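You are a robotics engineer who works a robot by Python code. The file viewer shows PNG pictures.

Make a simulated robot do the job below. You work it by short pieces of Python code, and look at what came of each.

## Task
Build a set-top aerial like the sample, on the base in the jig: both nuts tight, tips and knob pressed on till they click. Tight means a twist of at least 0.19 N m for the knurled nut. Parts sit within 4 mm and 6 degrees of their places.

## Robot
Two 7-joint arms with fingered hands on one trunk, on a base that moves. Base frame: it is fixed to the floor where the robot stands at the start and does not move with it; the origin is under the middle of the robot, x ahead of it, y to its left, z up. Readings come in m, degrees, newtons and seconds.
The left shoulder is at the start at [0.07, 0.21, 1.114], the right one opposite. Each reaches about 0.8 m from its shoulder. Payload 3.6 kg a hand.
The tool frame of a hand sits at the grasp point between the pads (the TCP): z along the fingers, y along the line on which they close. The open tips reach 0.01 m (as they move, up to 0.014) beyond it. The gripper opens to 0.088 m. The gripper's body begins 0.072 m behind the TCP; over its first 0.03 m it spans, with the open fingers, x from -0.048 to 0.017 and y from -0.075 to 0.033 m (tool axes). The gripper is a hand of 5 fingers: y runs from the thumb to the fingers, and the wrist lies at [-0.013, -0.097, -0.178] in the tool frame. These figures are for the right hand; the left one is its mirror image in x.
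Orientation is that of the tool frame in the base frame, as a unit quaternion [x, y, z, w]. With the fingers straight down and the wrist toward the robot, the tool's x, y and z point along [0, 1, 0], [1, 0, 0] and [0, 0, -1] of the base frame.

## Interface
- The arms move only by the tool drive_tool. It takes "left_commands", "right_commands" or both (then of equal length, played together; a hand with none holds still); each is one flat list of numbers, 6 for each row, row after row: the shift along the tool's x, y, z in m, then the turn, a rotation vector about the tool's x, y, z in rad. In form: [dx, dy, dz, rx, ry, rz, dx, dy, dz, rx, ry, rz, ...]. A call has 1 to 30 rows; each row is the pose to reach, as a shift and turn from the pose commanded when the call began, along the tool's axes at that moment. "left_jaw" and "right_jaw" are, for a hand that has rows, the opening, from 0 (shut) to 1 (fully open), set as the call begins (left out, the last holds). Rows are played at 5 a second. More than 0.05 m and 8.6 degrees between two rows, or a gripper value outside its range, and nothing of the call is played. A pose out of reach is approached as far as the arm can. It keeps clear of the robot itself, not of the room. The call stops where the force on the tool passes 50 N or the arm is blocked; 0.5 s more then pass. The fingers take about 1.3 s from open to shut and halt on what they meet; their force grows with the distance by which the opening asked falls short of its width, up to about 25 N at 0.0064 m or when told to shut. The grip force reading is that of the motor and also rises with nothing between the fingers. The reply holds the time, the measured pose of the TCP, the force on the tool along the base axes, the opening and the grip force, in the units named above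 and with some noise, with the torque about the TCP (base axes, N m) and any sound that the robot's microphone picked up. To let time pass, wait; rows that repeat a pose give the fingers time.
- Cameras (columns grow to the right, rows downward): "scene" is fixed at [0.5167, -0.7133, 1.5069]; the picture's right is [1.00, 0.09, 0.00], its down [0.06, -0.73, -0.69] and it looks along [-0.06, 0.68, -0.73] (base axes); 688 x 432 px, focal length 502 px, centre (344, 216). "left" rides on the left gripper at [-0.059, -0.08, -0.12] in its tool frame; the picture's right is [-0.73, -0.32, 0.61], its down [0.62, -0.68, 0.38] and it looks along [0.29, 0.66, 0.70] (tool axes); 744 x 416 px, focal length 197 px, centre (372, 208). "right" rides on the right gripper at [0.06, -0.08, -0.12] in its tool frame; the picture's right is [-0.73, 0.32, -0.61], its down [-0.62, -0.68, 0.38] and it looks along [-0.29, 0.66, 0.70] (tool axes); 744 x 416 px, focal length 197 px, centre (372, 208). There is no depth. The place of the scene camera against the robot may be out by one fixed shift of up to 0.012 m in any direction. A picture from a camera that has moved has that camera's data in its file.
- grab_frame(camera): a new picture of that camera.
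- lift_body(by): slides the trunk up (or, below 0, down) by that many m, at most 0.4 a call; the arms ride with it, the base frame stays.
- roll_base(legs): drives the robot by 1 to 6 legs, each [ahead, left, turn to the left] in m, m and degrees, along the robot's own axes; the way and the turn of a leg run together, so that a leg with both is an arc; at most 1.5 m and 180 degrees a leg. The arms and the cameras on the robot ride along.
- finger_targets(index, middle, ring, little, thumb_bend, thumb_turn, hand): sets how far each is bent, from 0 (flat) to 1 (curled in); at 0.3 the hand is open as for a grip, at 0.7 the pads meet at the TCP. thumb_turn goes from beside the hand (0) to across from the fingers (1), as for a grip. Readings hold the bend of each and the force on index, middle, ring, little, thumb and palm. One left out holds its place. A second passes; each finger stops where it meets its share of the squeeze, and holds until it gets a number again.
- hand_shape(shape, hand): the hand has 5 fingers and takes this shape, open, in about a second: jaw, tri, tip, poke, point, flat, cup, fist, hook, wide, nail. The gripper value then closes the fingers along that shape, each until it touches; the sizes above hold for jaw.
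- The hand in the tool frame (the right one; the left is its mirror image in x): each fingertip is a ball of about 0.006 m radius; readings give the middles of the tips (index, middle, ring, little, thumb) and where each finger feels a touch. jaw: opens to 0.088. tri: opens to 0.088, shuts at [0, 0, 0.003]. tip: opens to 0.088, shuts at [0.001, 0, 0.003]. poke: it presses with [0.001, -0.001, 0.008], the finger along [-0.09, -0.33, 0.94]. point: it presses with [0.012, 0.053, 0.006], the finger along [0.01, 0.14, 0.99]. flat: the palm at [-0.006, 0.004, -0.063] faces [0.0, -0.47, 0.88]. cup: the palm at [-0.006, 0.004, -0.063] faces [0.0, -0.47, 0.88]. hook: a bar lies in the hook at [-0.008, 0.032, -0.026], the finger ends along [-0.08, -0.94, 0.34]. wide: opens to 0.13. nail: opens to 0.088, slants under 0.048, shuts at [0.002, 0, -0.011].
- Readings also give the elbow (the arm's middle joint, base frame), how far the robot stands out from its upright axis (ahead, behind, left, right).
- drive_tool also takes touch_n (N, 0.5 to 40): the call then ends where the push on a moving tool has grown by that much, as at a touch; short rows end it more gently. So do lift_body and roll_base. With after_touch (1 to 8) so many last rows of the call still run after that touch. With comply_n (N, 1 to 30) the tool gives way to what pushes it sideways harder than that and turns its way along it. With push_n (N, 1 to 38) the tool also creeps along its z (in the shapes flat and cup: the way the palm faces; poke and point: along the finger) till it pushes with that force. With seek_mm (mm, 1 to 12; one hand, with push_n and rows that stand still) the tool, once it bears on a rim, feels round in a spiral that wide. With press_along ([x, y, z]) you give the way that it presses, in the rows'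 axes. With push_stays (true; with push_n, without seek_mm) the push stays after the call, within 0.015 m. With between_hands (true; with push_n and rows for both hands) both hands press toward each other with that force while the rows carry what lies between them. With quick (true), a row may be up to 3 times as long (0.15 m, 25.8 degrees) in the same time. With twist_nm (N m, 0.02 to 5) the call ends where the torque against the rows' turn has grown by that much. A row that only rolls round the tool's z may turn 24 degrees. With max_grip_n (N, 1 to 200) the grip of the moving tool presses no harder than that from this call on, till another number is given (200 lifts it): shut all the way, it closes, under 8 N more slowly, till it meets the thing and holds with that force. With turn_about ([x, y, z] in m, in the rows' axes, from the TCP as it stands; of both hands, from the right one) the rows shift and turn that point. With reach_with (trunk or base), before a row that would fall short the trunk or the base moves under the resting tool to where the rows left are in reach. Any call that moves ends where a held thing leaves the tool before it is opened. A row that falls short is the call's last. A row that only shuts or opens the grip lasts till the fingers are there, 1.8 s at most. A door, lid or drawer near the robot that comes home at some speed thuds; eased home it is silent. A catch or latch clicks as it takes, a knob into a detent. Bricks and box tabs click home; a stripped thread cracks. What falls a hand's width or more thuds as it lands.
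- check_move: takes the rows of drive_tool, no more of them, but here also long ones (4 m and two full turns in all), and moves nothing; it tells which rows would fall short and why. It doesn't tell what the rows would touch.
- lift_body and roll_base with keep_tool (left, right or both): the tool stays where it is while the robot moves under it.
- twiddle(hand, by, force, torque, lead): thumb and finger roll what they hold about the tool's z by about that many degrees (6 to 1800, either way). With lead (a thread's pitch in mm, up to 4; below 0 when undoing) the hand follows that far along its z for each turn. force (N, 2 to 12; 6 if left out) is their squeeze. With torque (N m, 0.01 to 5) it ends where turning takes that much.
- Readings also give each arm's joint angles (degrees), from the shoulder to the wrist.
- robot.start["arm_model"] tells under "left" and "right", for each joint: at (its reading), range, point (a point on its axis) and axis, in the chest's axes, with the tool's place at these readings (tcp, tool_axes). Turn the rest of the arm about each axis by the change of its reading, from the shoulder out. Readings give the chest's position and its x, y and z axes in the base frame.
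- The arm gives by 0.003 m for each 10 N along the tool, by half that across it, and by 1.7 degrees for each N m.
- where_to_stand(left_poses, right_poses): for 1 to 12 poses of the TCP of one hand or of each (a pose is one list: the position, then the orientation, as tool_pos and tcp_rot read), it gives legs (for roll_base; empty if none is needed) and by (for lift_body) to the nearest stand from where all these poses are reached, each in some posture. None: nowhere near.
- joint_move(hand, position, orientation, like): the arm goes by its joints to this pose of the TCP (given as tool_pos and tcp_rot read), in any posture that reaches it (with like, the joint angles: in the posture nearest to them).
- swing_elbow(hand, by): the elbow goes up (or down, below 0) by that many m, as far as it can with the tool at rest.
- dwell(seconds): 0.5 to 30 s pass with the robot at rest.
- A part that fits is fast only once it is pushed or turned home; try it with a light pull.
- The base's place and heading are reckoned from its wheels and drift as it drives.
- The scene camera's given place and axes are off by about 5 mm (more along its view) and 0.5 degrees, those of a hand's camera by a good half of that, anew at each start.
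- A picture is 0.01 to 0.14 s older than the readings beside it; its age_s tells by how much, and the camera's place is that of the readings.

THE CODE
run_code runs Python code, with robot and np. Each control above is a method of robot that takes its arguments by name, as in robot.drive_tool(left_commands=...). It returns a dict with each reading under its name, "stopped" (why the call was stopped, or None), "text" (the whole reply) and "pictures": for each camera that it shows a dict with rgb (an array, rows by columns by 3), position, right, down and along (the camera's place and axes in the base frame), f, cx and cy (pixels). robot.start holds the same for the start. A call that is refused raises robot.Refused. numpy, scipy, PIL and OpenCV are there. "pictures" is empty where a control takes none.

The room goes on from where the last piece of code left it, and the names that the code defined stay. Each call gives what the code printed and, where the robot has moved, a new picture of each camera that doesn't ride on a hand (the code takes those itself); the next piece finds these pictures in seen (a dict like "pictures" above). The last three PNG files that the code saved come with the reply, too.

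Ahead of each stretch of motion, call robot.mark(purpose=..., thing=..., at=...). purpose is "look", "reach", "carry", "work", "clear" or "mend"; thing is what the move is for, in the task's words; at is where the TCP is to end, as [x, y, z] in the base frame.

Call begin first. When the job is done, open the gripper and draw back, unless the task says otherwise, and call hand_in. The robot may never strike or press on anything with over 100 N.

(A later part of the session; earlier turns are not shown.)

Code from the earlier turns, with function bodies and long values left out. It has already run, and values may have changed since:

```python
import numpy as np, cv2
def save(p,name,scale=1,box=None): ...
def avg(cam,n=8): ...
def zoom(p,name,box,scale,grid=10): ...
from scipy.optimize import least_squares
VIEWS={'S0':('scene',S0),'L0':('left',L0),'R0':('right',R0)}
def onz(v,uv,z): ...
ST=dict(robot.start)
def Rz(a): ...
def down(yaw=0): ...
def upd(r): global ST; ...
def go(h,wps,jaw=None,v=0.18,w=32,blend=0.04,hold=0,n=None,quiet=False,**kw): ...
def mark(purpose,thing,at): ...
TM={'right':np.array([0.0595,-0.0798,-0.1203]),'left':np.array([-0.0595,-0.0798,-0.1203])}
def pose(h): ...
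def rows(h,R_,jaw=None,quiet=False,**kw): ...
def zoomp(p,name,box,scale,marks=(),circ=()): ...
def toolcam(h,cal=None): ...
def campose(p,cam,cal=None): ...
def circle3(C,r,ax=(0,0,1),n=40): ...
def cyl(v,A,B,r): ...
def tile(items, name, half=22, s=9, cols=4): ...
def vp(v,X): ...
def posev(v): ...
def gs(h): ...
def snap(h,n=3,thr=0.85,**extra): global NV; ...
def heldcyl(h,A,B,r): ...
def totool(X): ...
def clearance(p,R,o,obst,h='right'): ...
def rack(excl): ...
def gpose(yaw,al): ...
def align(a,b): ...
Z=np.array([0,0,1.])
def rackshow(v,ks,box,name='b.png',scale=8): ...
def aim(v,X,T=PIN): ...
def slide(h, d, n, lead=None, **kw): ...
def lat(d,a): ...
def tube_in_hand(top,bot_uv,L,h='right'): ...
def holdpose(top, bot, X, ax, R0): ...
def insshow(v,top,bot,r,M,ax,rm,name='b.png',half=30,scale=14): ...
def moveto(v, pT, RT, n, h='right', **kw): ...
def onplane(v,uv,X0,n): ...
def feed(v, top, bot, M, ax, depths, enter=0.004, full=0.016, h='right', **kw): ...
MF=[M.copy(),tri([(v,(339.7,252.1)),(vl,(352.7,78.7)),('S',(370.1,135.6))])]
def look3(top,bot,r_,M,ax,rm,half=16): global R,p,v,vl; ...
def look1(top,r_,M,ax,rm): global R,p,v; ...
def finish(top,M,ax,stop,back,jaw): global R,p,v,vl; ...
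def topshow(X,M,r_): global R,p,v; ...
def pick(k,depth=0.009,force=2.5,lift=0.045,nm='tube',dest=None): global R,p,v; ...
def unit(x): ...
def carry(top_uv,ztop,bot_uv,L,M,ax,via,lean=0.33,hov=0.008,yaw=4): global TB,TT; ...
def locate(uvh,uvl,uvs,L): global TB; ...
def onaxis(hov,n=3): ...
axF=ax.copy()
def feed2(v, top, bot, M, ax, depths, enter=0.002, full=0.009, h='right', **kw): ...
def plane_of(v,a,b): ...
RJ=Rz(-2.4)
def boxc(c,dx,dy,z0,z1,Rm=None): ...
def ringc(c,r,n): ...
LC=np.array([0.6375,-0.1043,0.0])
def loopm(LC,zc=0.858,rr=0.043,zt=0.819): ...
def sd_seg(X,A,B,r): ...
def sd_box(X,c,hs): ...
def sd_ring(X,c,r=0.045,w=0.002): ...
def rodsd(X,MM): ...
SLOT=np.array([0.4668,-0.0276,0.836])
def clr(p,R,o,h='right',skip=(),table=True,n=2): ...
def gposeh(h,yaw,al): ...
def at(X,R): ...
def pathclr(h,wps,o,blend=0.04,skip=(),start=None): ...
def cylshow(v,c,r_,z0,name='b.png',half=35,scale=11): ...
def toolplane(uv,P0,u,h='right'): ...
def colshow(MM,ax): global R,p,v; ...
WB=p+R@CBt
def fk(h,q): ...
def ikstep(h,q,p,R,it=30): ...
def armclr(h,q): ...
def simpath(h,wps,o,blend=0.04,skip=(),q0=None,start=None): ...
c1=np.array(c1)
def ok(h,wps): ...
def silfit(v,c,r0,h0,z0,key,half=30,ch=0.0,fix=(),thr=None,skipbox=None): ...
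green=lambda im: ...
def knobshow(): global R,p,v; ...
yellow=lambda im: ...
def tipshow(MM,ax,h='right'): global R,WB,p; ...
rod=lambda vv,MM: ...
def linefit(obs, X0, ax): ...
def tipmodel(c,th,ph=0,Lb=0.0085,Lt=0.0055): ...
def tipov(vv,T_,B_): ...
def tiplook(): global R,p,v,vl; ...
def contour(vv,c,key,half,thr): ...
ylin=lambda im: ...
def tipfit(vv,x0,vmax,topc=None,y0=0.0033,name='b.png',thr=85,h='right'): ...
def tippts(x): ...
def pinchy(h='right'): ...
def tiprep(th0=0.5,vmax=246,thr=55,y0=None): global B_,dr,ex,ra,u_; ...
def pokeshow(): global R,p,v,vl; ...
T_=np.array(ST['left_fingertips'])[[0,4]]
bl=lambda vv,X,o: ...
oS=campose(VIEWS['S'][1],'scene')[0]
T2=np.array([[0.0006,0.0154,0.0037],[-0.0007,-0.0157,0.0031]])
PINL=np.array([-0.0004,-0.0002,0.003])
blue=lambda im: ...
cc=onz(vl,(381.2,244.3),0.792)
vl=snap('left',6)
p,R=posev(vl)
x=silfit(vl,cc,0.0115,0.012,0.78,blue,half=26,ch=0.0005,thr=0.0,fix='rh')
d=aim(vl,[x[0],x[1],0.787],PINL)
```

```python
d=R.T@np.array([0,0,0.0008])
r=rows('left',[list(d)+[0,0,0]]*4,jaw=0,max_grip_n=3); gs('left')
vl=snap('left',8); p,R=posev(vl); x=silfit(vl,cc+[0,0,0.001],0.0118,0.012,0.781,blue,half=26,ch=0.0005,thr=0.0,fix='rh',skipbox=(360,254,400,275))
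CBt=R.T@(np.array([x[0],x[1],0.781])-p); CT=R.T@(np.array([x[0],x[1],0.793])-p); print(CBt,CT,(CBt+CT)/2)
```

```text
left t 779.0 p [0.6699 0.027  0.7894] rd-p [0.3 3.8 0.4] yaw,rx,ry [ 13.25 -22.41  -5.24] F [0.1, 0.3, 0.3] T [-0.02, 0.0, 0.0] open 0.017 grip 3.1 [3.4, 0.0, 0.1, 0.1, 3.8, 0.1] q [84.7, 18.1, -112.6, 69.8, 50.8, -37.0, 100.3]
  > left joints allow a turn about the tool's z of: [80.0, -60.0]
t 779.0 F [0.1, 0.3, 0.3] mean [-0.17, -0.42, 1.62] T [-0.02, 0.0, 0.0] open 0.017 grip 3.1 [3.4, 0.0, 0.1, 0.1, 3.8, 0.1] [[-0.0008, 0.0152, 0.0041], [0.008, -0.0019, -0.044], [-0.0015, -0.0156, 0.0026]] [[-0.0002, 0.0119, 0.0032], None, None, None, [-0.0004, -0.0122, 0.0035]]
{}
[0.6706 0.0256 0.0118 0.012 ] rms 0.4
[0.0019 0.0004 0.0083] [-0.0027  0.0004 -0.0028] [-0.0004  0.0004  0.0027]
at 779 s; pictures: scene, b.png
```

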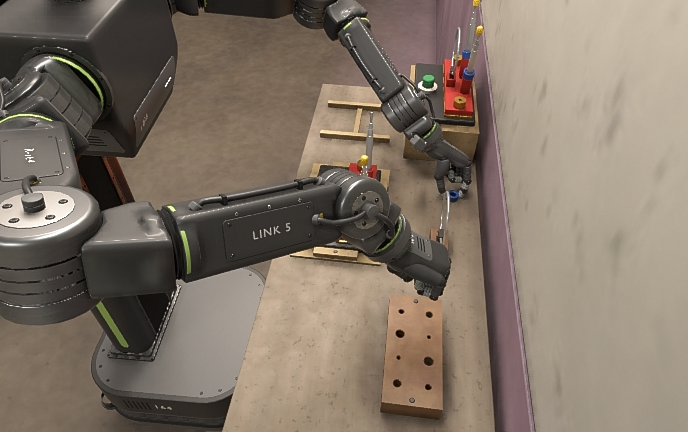

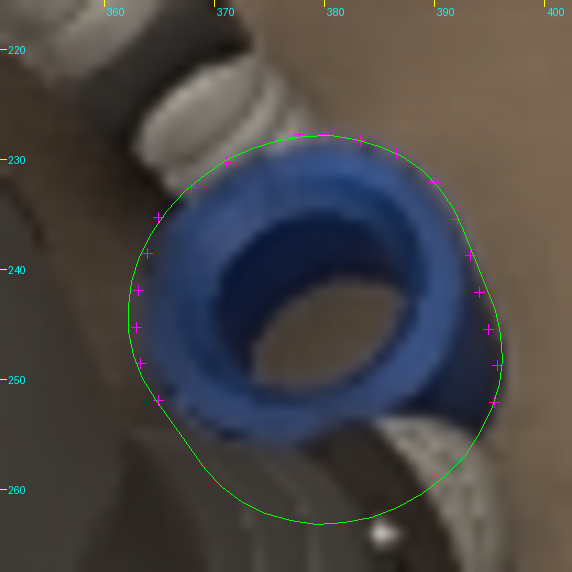

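```python
p,R=pose('left'); pT,RT=holdpose(CT,CBt,MF[4]+0.010*axF,axF,align(Z,axF)@gposeh('left',-4,-23))
W=[(p+[-0.003,0,0.07],R),((0.60,0.035,0.99),gposeh('left',6,-27)),(pT+0.028*axF+[0.012,0,0],RT),(pT,RT)]
simpath('left',W,0.02,blend=0.05); s_=ok('left',W+[(pT-0.12*axF,RT)]); print(s_)
def colshowL():
    global vl,p,R,WB
    vl=snap('left',6); p,R=posev(vl); WB=p+R@CBt; print('bottom',np.round(lat(WB-MF[4],axF)*1000,1),round((WB-MF[4])@axF*1000,1),'axis',np.round(R@unit(CT-CBt),3))
    rd=lambda vv:cyl(vv,MF[4],MF[3],0.002)+cyl(vv,MF[3],MF[2],0.0034)+cyl(vv,MF[1],MF[0],0.006)
    zoomp(VIEWS[vl][1],'b.png',(344,210,424,300),10,[],heldcyl('left',CT,CBt,0.0115)+rd(vl))
    VIEWS['S']=('scene',avg('scene',6)); c=vp('S',WB); zoomp(VIEWS['S'][1],'a.png',(int(c[0]-30),int(c[1]-25),int(c[0]+30),int(c[1]+35)),12,[],cyl('S',p+R@CT,WB,0.0115)+rd('S'))
if 'every row' in s_:
    mark('carry','blue collar',pT-0.12*axF)
    r=go('left',W,v=0.16,blend=0.05); colshowL(); gs('left'); save(VIEWS[vl][1],'c.png',2)
```

```text
[(12.0, 'rodF', 'th', 790), (19.0, 'table', '', 0), (29, 'rodF', 'fore', 30), (30.0, 'wall', 'idx', 0), (31.0, 'ped', 'palm', 0), (36, 'rodF', 'wrist', 40)]
q [ 104.   51. -104.  123.   61.  -41.   97.] elbow [0.283 0.429 1.154]
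every row is in reach
left t 782.7 p [0.4981 0.0445 0.9879] rd-p [-1.1  1.1  1.6] yaw,rx,ry [ -5.14 -37.12   2.47] F [-0.7, -0.9, -0.9] T [-0.02, -0.03, 0.01] open 0.0168 grip 2.9 [2.9, 0.0, 0.0, 0.0, 2.9, 0.0] q [105.7, 51.3, -105.2, 122.9, 62.6, -39.8, 96.5]
  > left joints allow a turn about the tool's z of: [30.0, -130.0]
{'scrN': 0.95, 'scrF': 0.94, 'lscr2': 0.91, 'rs1': 0.95, 'rs2': 0.93}
loc L276 dv [-1.2  0.2 -0.7] [-0.02 -0.04  0.02] res [-0.  -0.2 -0.1  0.2 -0.2 -0.2 -0.4 -0.   0.4  0.1] tcp [0.498  0.0459 0.9883]
bottom [-0.2  2.3 -0.6] 11.3 axis [0.009 0.245 0.97 ]
t 782.7 F [-0.7, -0.9, -0.9] mean [-0.17, -0.42, 1.62] T [-0.02, -0.03, 0.01] open 0.0168 grip 2.9 [2.9, 0.0, 0.0, 0.0, 2.9, 0.0] [[-0.0008, 0.0152, 0.0041], [0.0072, -0.0025, -0.0444], [-0.0015, -0.0156, 0.0026]] [[0.0002, 0.0108, 0.0044], None, None, None, [-0.0015, -0.0114, 0.0028]]
at 783 s; pictures: scene, b.png, a.png, c.png
```

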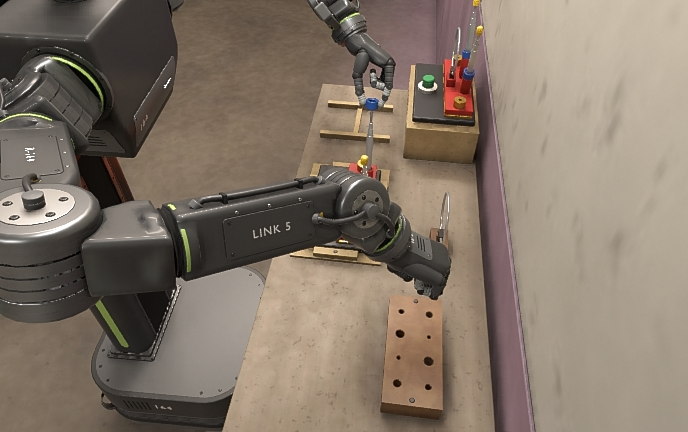

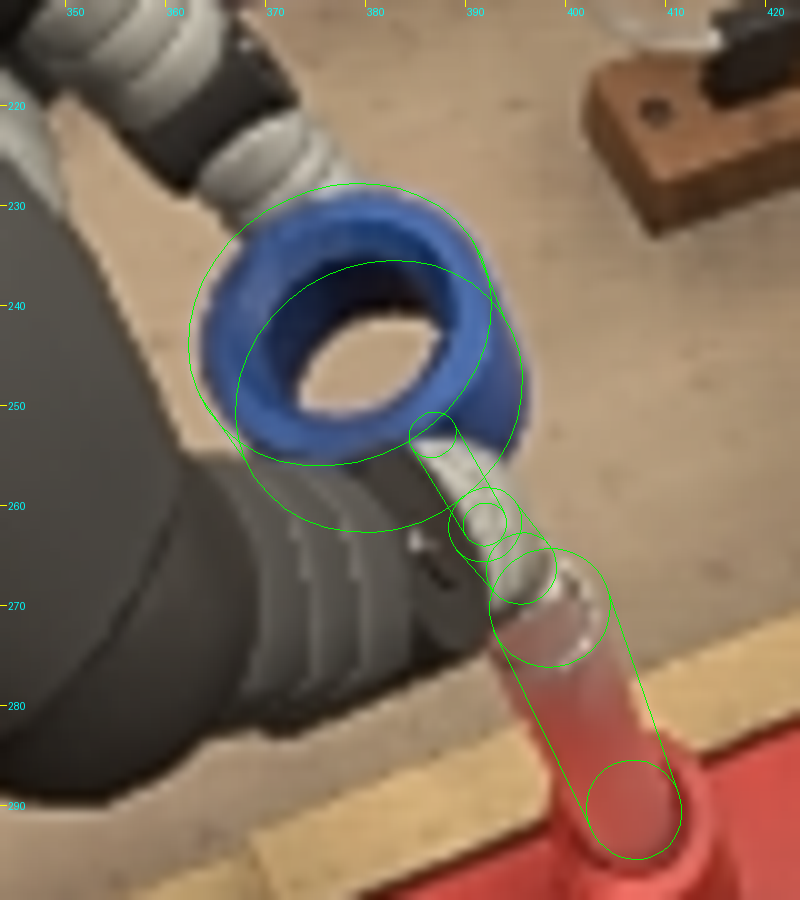

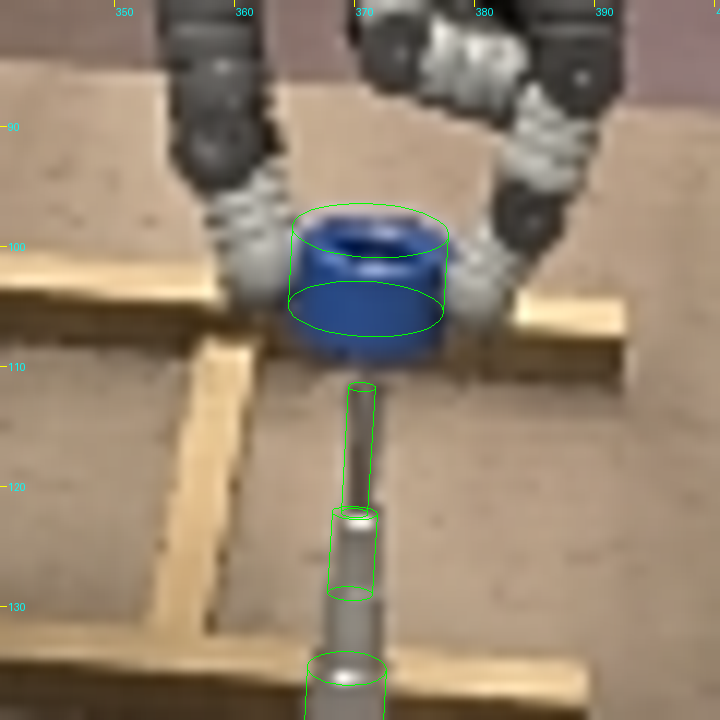

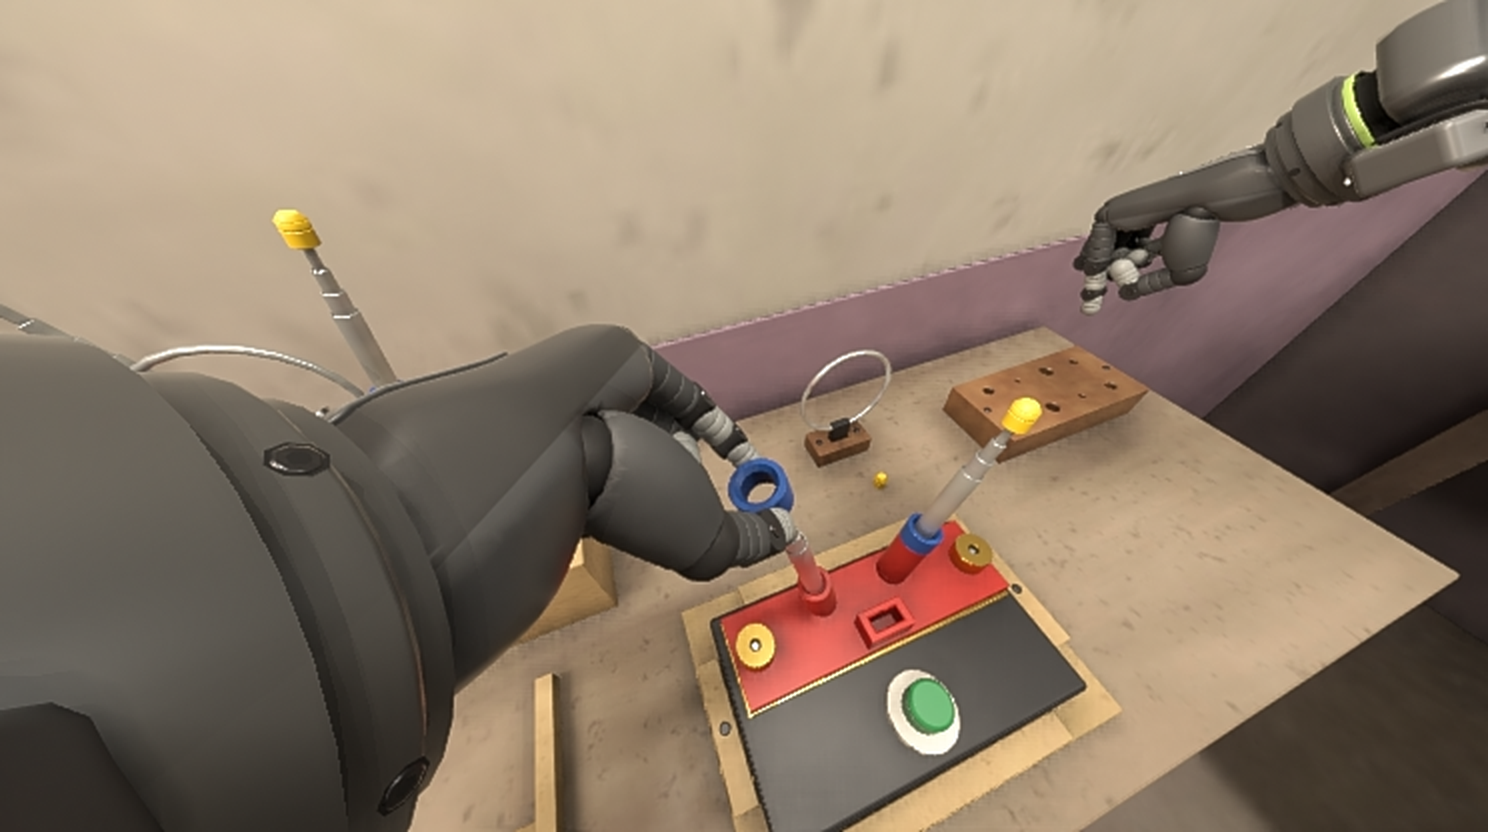

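```python
dd=np.array([0.0,0.0006,0.0014]); CT=CT+dd; CBt=CBt+dd
d=aim(vl,MF[1]-0.012*axF+[0.0003,-0.0007,0],CBt); print(R@d)
r=slide('left',d,13,lead=R.T@lat(R@d,axF),touch_n=2.5); colshowL(); gs('left')
```

```text
[-0.     -0.0209 -0.063 ]
left t 786.1 p [0.5002 0.0249 0.9265] rd-p [-1.1  0.5  0.1] yaw,rx,ry [ -5.09 -37.15   2.52] F [0.4, 0.2, 0.4] T [-0.01, 0.0, -0.01] open 0.0168 grip 2.2 [2.9, 0.1, 0.0, 0.0, 2.9, 0.0] q [95.0, 47.1, -105.4, 121.1, 46.4, -38.9, 105.6]
  > left joints allow a turn about the tool's z of: [140.0, -140.0]
{'scrN': 0.92, 'scrF': 0.94, 'lscr': 0.86, 'lscr2': 0.9, 'rs1': 0.95, 'rs2': 0.87}
loc L277 dv [-0.3  0.8 -0.4] [-0.03  0.    0.04] res [-0.  -0.   0.2  0.1 -0.5 -0.  -0.2 -0.5 -0.3  0.2  0.6  0.3] tcp [0.4994 0.0256 0.9262]
bottom [ 1.8 -2.9  0.7] -55.2 axis [0.01  0.245 0.969]
t 786.1 F [0.4, 0.2, 0.4] mean [-0.17, -0.42, 1.62] T [-0.01, 0.0, -0.01] open 0.0168 grip 2.2 [2.9, 0.1, 0.0, 0.0, 2.9, 0.0] [[-0.0008, 0.0152, 0.0041], [0.0072, -0.0025, -0.0444], [-0.0015, -0.0156, 0.0026]] [[0.0003, 0.0106, 0.0047], None, None, None, [-0.0011, -0.0115, 0.003]]
at 786 s; pictures: scene, b.png, a.png
```

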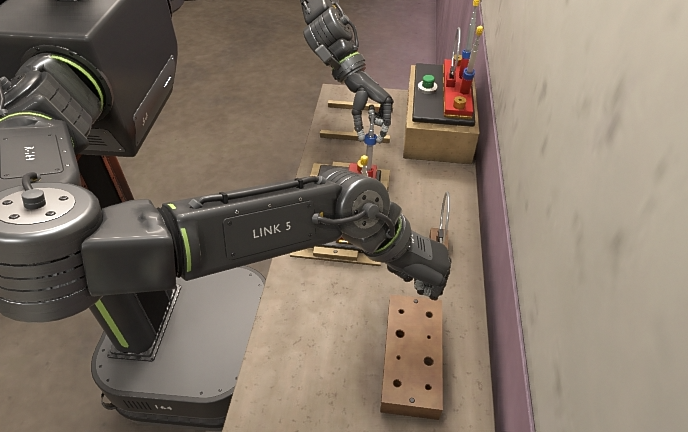

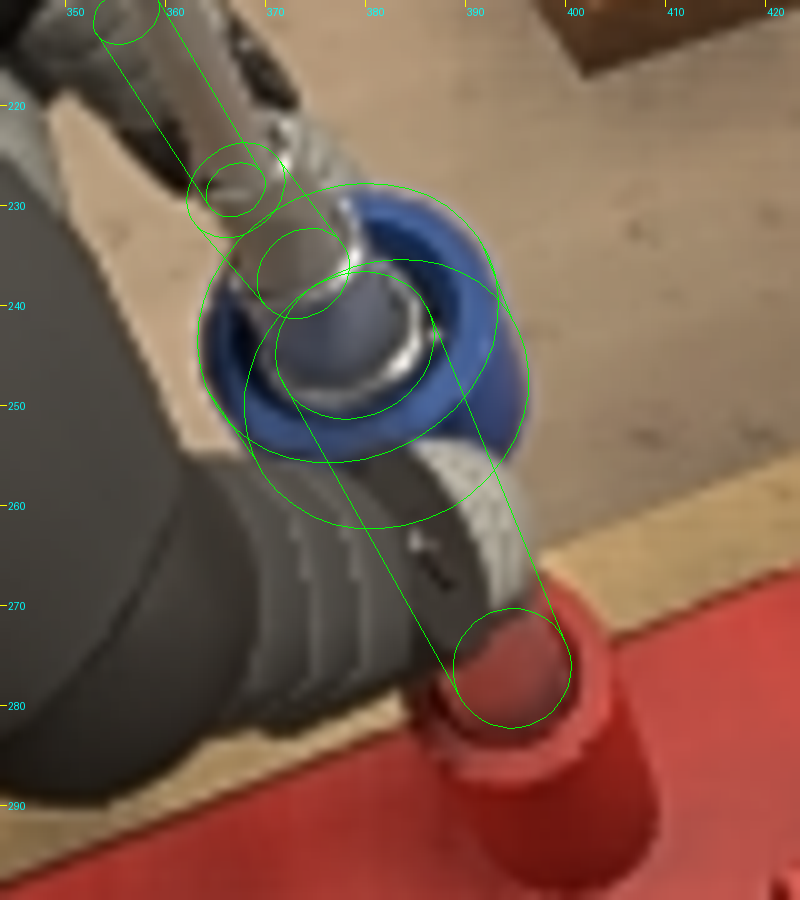

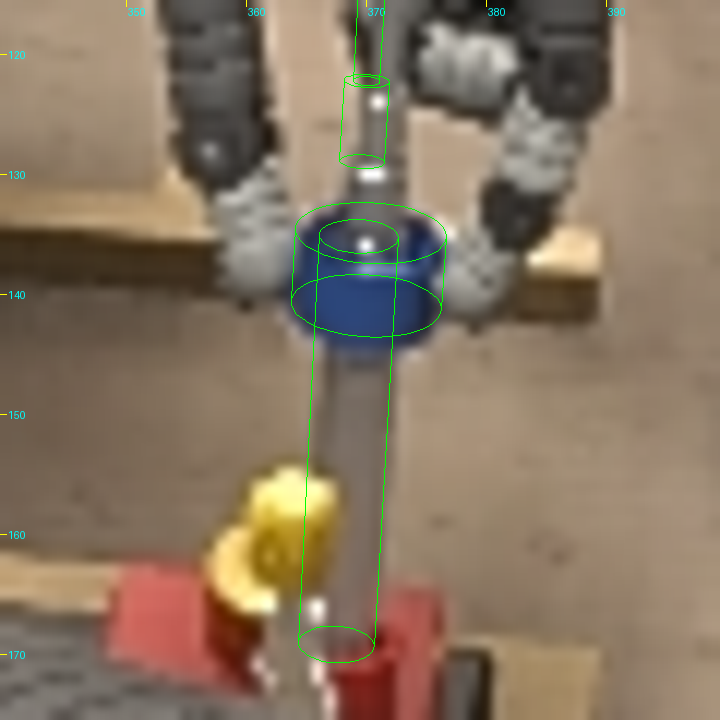

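```python
d=aim(vl,MF[0]-0.002*axF+[0.0003,0,0],CBt); print(R@d)
r=slide('left',d,13,lead=R.T@lat(R@d,axF)*0.7,touch_n=2.5); colshowL(); gs('left'); print((WB-MF[0])*1000)
```

```text
[-0.0015 -0.0131 -0.0601]
left t 789.6 p [0.4983 0.0108 0.8709] rd-p [-1.1  1.  -0.5] yaw,rx,ry [ -5.1  -37.07   2.04] F [-0.5, 0.7, -0.3] T [0.01, -0.01, -0.01] open 0.0155 grip 3.1 [1.9, 0.1, 0.0, 0.0, 1.9, 0.1] q [85.5, 44.0, -105.1, 118.2, 33.7, -38.5, 111.0]
STOPPED stopped in row 13 (left hand): the force on the tool changed by as much as was asked; the commanded pose now lies on the row's line, as far along as the tool got
  > left joints allow a turn about the tool's z of: [150.0, -160.0]
  > stopped in row 13 (left hand): the force on the tool changed by as much as was asked; the commanded pose now lies on the row's line, as far along as the tool got
{'scrN': 0.87, 'scrF': 0.97, 'lscr': 0.88, 'lscr2': 0.92, 'rs2': 0.9}
loc L278 dv [-1.7  1.3 -0.4] [-0.04 -0.03  0.04] res [-0.1 -0.1  0.1  0.1 -0.4  0.1 -0.3 -0.1  0.5  0.3] tcp [0.4978 0.013  0.8703]
bottom [ 0.3 -1.7  0.4] -112.5 axis [0.002 0.243 0.97 ]
t 789.6 F [-0.5, 0.7, -0.3] mean [-0.17, -0.42, 1.62] T [0.01, -0.01, -0.01] open 0.0155 grip 3.1 [1.9, 0.1, 0.0, 0.0, 1.9, 0.1] [[-0.0002, 0.0119, 0.0031], [0.0072, -0.0025, -0.0444], [0.0, -0.0128, 0.0021]] [[0.0002, 0.0103, 0.0029], None, None, None, [-0.0002, -0.0107, 0.002]]
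[0.2005 0.0529 2.2938]
at 790 s; pictures: scene, b.png, a.png
```

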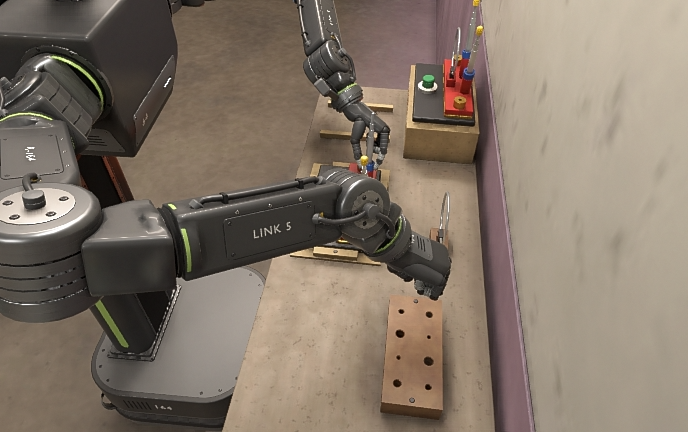

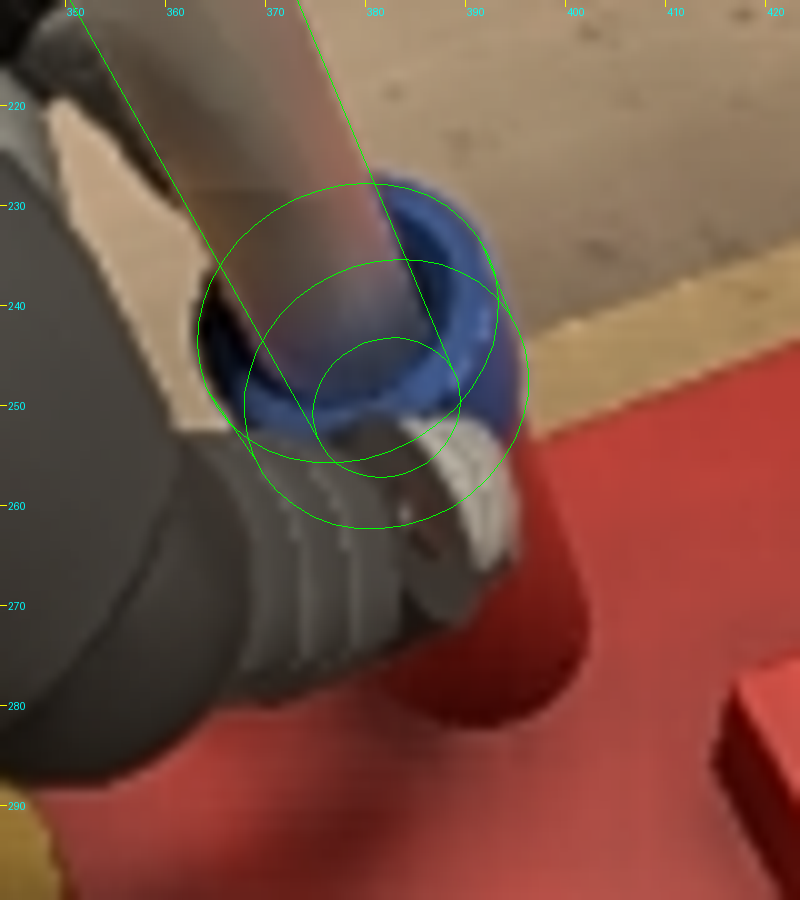

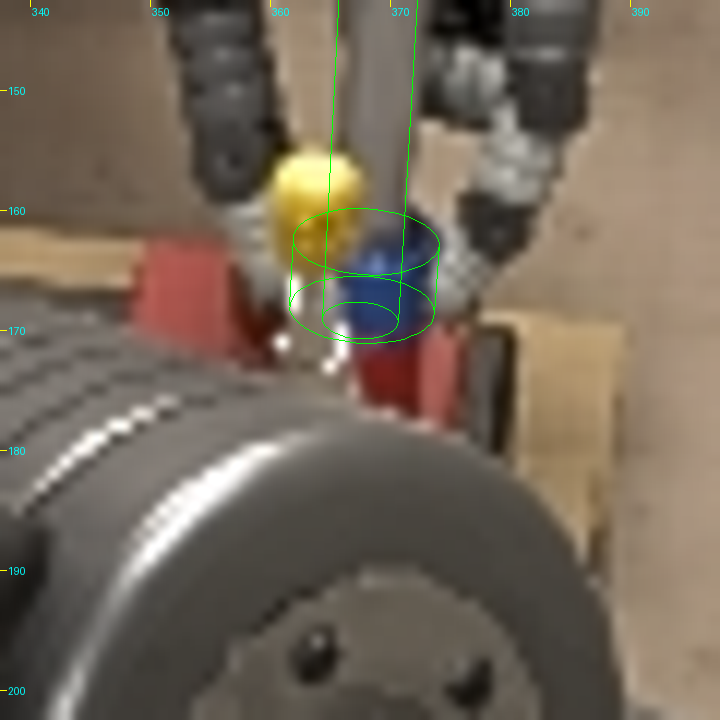

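```python
p,R=pose('left'); PKL=np.array([0.43,0.18,0.93]); pr=p-R[:,2]*0.05
W=[((0.48,0.12,0.935),gposeh('left',-25,-20)),(PKL,down(-55))]
simpath('left',[(pr,R)]+W,0.033)
mark('clear','blue collar',PKL)
r=rows('left',[[0]*6]*2+[[0,0,-z_,0,0,0] for z_ in (0.004,0.014,0.03,0.05)],jaw=0.033/0.088)
r=go('left',W)
vl=snap('left',10); save(VIEWS[vl][1],'a.png',2); zoom(VIEWS[vl][1],'b.png',(300,30,470,200),6)
```

```text
[(4.0, 'rodF', 'mid', 0), (8.0, 'rodF', 'th', 50), (14.0, 'rodF', 'idx', 170), (31.0, 'slot', 'th', 0), (37.0, 'nutF', 'lit', 0), (41.0, 'nutF', 'ring', 20)]
q [ 118.   68. -122.  127.   94.  -43.    1.] elbow [0.199 0.487 1.158]
left t 792.5 p [0.4994 0.0416 0.9099] rd-p [-0.3  1.6  0.5] yaw,rx,ry [ -5.07 -37.1    2.1 ] F [-0.6, -0.2, -0.2] T [-0.01, 0.01, -0.01] open 0.0337 grip 0.1 [0.0, 0.1, 0.0, 0.1, 0.0, 0.0] q [92.7, 50.1, -105.9, 121.3, 44.2, -36.8, 103.9]
  > left joints allow a turn about the tool's z of: [140.0, -150.0]
left t 795.4 p [0.4306 0.1812 0.9327] rd-p [-0.1  2.7 -0.9] yaw,rx,ry [-55.15   0.    -0.09] F [-0.6, -1.3, 0.0] T [0.02, -0.01, -0.02] open 0.0338 grip 0.0 [0.0, 0.1, 0.0, 0.0, 0.1, 0.0] q [118.9, 69.2, -121.8, 127.2, 95.3, -43.4, -0.3]
  > left joints allow a turn about the tool's z of: [100.0, -160.0]
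{'scrN': 0.87, 'scrF': 0.9, 'lscr2': 0.88, 'rs1': 0.91}
loc L279 dv [-0.6  0.3  0.9] [-0.17 -0.02 -0.03] res [-0.8 -0.5  0.1 -0.2 -0.5  0.3  4.9  1.2] tcp [0.4316 0.1817 0.9323]
at 795 s; pictures: scene, a.png, b.png
```

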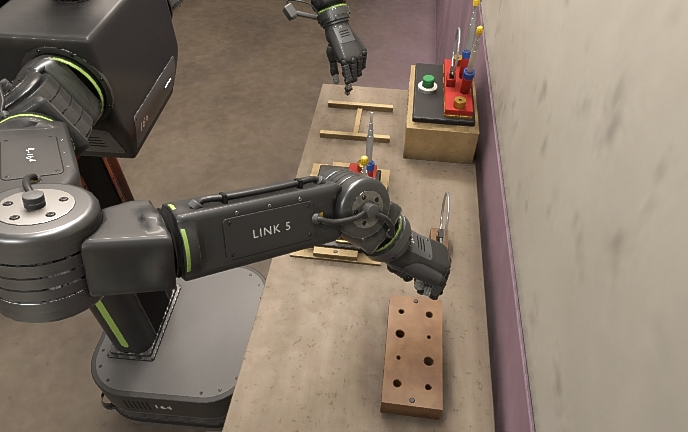

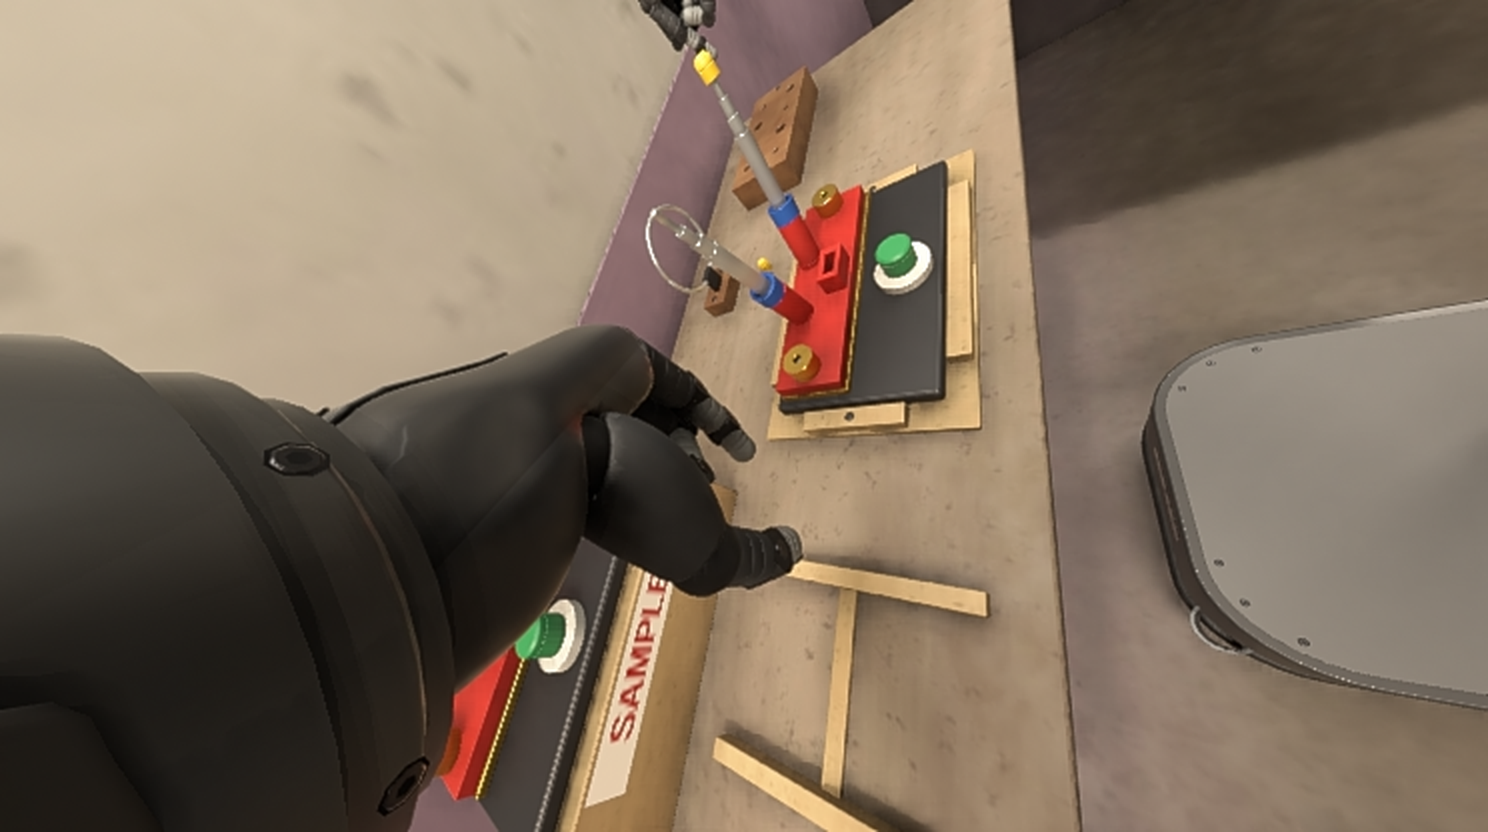

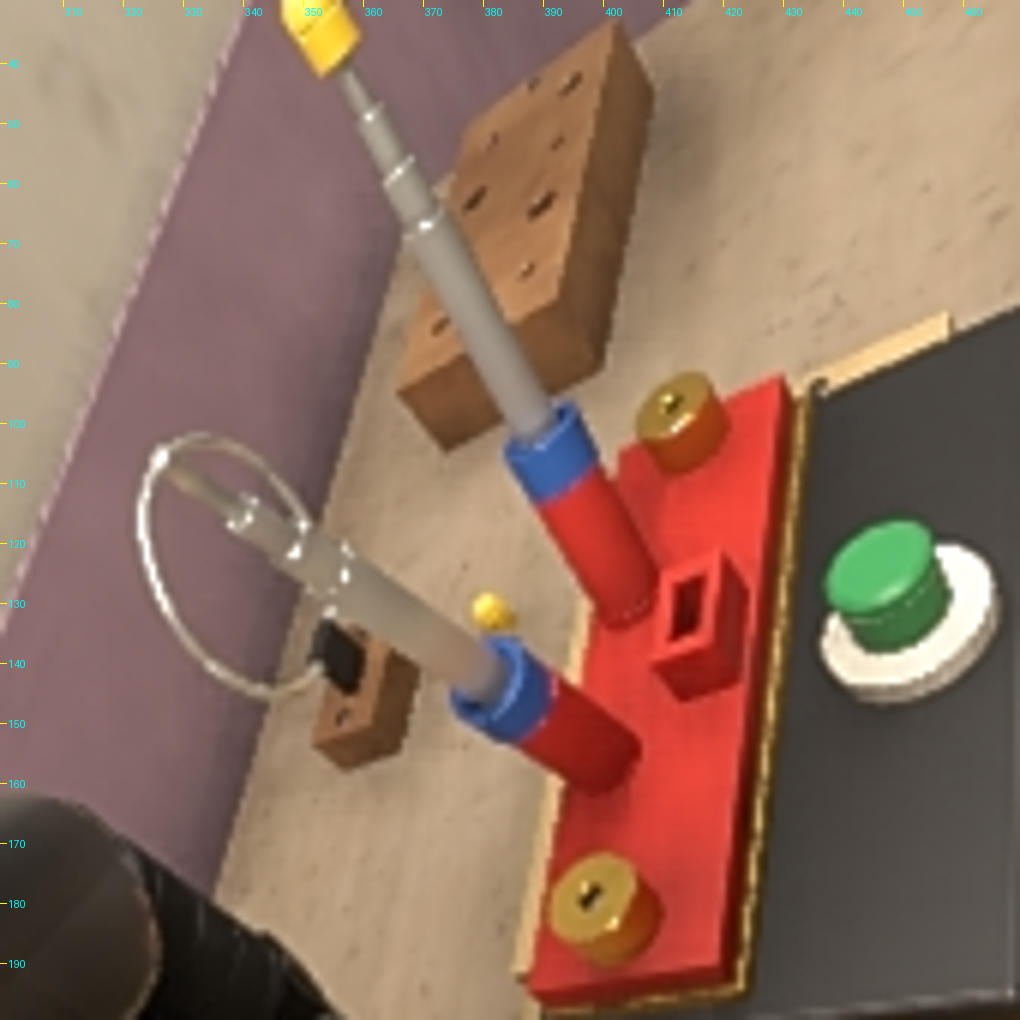

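```python
print(LC, RJ)
def rect(c,a,b,yaw=-2.4):
    Rr=Rz(yaw); return np.array([np.array(c)+Rr@np.array([sx*a/2,sy*b/2,0]) for sx,sy in ((-1,-1),(1,-1),(1,1),(-1,1),(-1,-1))])
its=[(vv,vp(vv,SLOT),[vp(vv,rect(SLOT,0.010,0.022)),vp(vv,rect(SLOT,0.020,0.032))]) for vv in ('R203','R217','L276','L278','L277','R236')]
tile(its,'a.png',half=26,s=9,cols=3)
print([k for k in VIEWS if k.startswith('L27')])
```

```text
[ 0.6375 -0.1043  0.    ] [[ 0.9991  0.0419  0.    ]
 [-0.0419  0.9991 -0.    ]
 [-0.      0.      1.    ]]
['L271', 'L272', 'L273', 'L274', 'L275', 'L276', 'L277', 'L278', 'L279']
at 795 s; pictures: a.png
```

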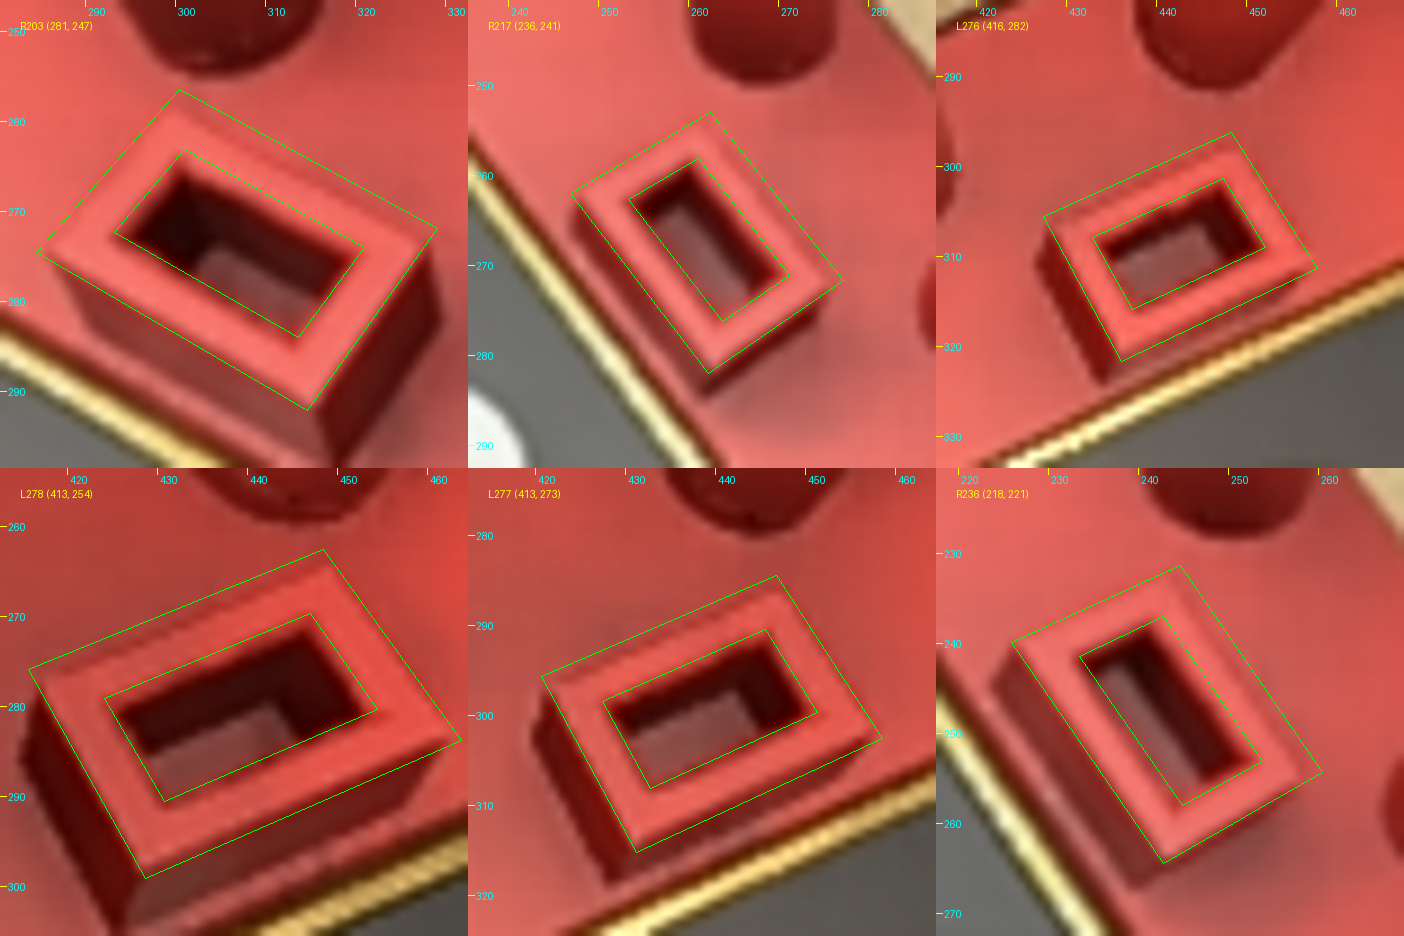

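```python
obs={'R203':((281,247),(0,0),[(186,176),(352,257),(297,338),(126,238)]),'R217':((236,241),(468,0),[(692,166),(780,277),(720,322),(629,206)]),
'L276':((416,282),(936,0),[(1097,238),(1218,187),(1258,247),(1132,309)]),'L278':((413,254),(0,468),[(113,713),(305,628),(366,712),(165,801)]),
'L277':((413,273),(468,468),[(609,711),(762,641),(811,713),(650,789)]),'R236':((218,221),(936,468),[(1082,659),(1153,626),(1250,765),(1182,805)])}
def f_(x):
    Q=rect(x[:3],x[3],x[4],x[5])[:4]; e=[]
    for vv,(b,o,P_) in obs.items():
        U=vp(vv,Q)
        for q_ in P_:
            uv=np.array(b)+(np.array(q_)-o)/9; e+=list(U[np.argmin(np.linalg.norm(U-uv,axis=1))]-uv)
    return e
s_=least_squares(f_,list(SLOT)+[0.009,0.021,-2.4],x_scale=[1e-3]*5+[1]); print(np.round(s_.x,4),np.std(s_.fun))
SL2=s_.x[:3]
lm=loopm(LC,0.860,0.043); top=LC+[0,0,0.903]
its=[(vv,vp(vv,LC+[0,0,0.85]),[vp(vv,c_) for c_ in lm]) for vv in ('R270','R213','L276','L279','R214','S14')]
tile(its,'a.png',half=62,s=4,cols=3)
zoomp(VIEWS['L273'][1],'b.png',(520,140,744,330),5,[],[vp('L273',c_) for c_ in lm])
```

```text
[ 0.4666 -0.0276  0.8346  0.0088  0.0209 -1.8541] 0.26755887533721745
at 795 s; pictures: a.png, b.png
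```

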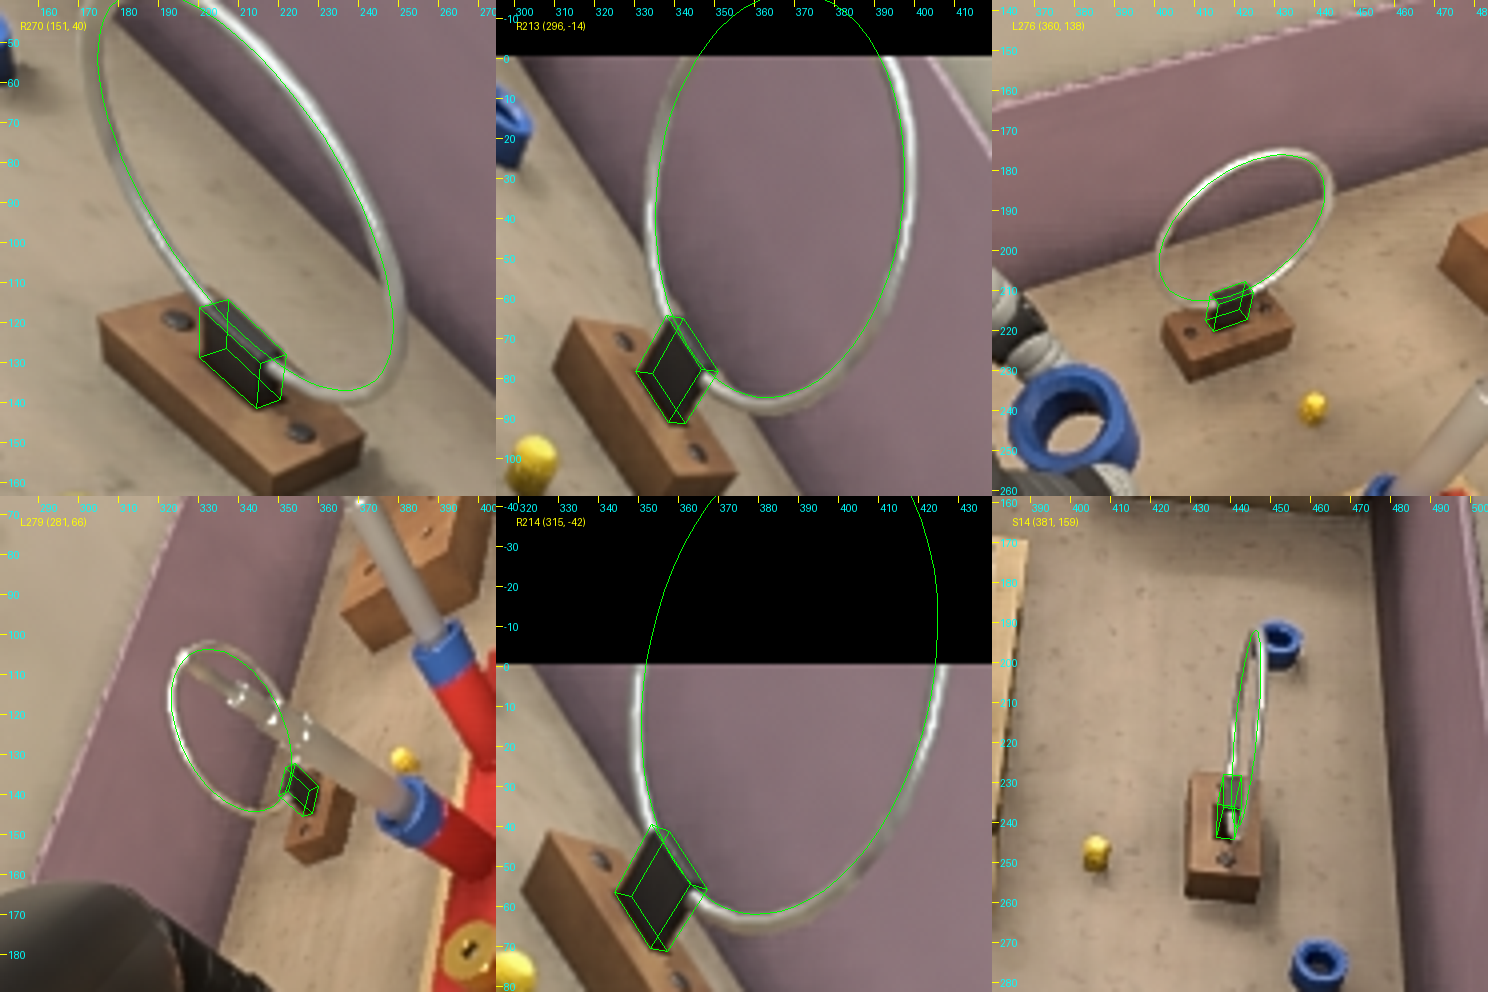

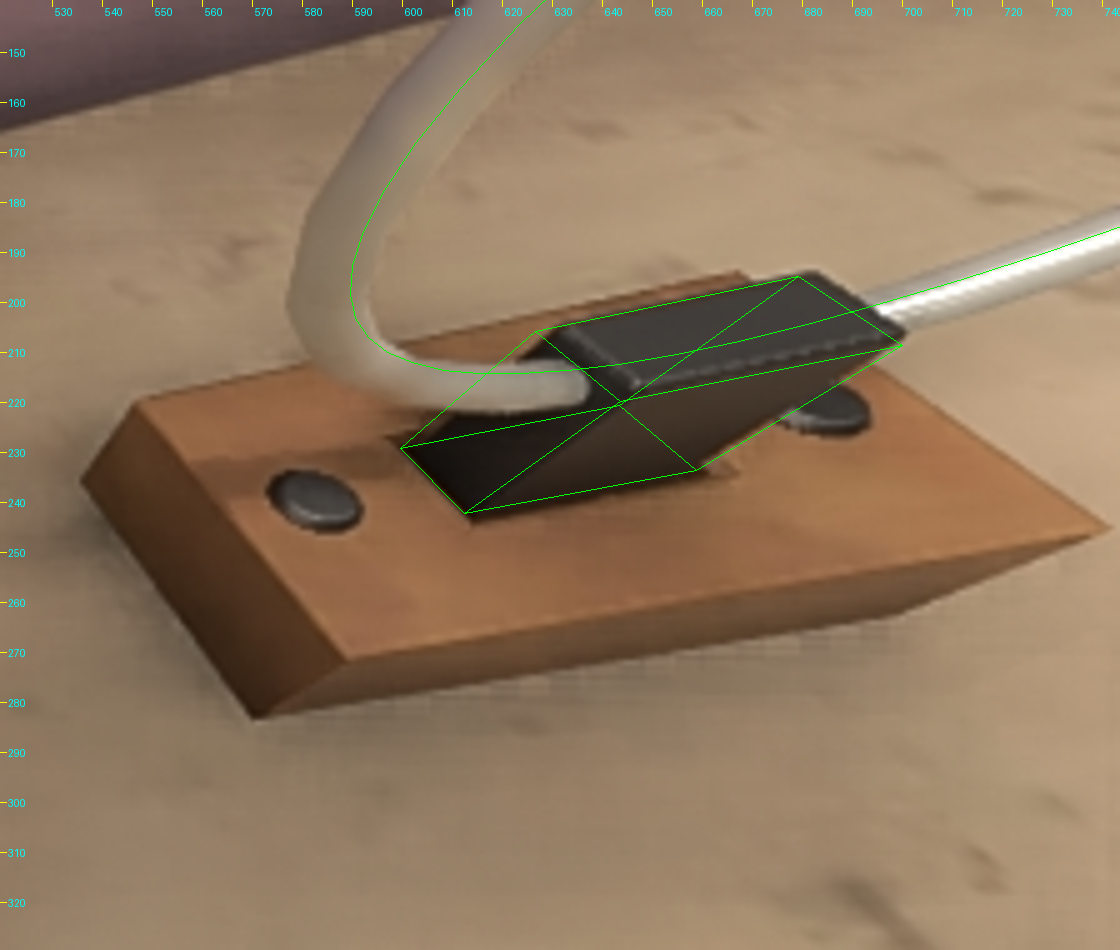

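```python
RLp=gpose(-2.4,3); LT=np.array([0.6375,-0.1043,0.905]); hv=at(LT+[0,0,0.022],RLp)
W=[((0.625,-0.17,0.96),RLp),(hv+[0,0,0.012],RLp),(hv,RLp)]
simpath('right',W+[(at(LT-[0,0,0.002],RLp),RLp)],0.022)
mark('reach','loop',at(LT,RLp))
r=upd(robot.hand_shape(shape='tip',hand='right'))
r=go('right',W,jaw=0.020/0.088,max_grip_n=3.5)
v=snap('right',8); save(VIEWS[v][1],'c.png',2); gs('right')
lm=loopm(LC,0.860,0.045)
def loopshow(lm):
    global v,vl,p,R
    p,R=posev(v); T_=np.array(ST['right_fingertips'])[[0,4]]+[-0.0005,0.002,0]
    zoomp(VIEWS[v][1],'b.png',(270,200,410,320),7,[],[vp(v,c_) for c_ in lm]+[bl('_t',t,TM['right']) for t in T_])
    VIEWS['S']=('scene',avg('scene',8)); vl=snap('left',8,thr=0.86)
    tile([(vv,vp(vv,p+R@np.array([0,0,0.02])),[vp(vv,c_) for c_ in lm]+[bl(vv,p+R@t,campose(VIEWS[vv][1],VIEWS[vv][0])[0]) for t in T_]) for vv in ('S',vl)],'a.png',half=32,s=11)
loopshow(lm)
```

```text
[(6.0, 'ring', 'th', 750), (32.0, 'ring', 'idx', 360), (55.0, 'wall', 'idx', 390), (59, 'tipN', 'wrist', 800), (61, 'tipN', 'w2', 800), (65.0, 'tipN', 'cam', 800)]
q [ 107.   24. -120.   84.   70.  -56.   73.] elbow [ 0.353 -0.308  1.178]
right t 799.3 p [ 0.6368 -0.1049  0.9287] rd-p [1.1 0.6 1.1] yaw,rx,ry [-2.41 -2.93  0.45] F [-0.2, 0.0, 0.2] T [-0.03, 0.05, 0.0] open 0.0216 grip 0.0 [0.1, 0.0, 0.0, 0.0, 0.0, 0.0] q [109.1, 24.2, -118.7, 85.3, 71.9, -57.4, 71.9]
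  > right joints allow a turn about the tool's z of: [60.0, -100.0]
{'lscr': 0.86, 'lscr2': 0.91, 'rs1': 0.94, 'rs2': 0.93}
loc R280 dv [-0.6 -1.3 -0.5] [-0.04  0.03  0.09] res [ 0.4 -0.9 -0.2  0.2 -0.3 -0.3  0.1  0.8] tcp [ 0.6371 -0.1036  0.9291]
t 799.3 F [-0.2, 0.0, 0.2] mean [-0.11, -0.22, 0.18] T [-0.03, 0.05, 0.0] open 0.0216 grip 0.0 [0.1, 0.0, 0.0, 0.0, 0.0, 0.0] [[0.001, 0.0158, 0.0033], [-0.0077, -0.0029, -0.0397], [-0.0002, -0.0176, 0.0028]] [[0.0023, 0.0, 0.0061], None, None, None, None]
{'scrN': 0.88, 'scrF': 0.91, 'lscr': 0.87, 'rs1': 0.91}
loc L281 dv [-0.2 -0.5  0.4] [0.02 0.02 0.05] res [-0.5 -0.3 -0.1  0.1 -0.1 -4.5  4.4  1.4] tcp [0.4312 0.1828 0.9317]
at 799 s; pictures: scene, c.png, b.png, a.png
```

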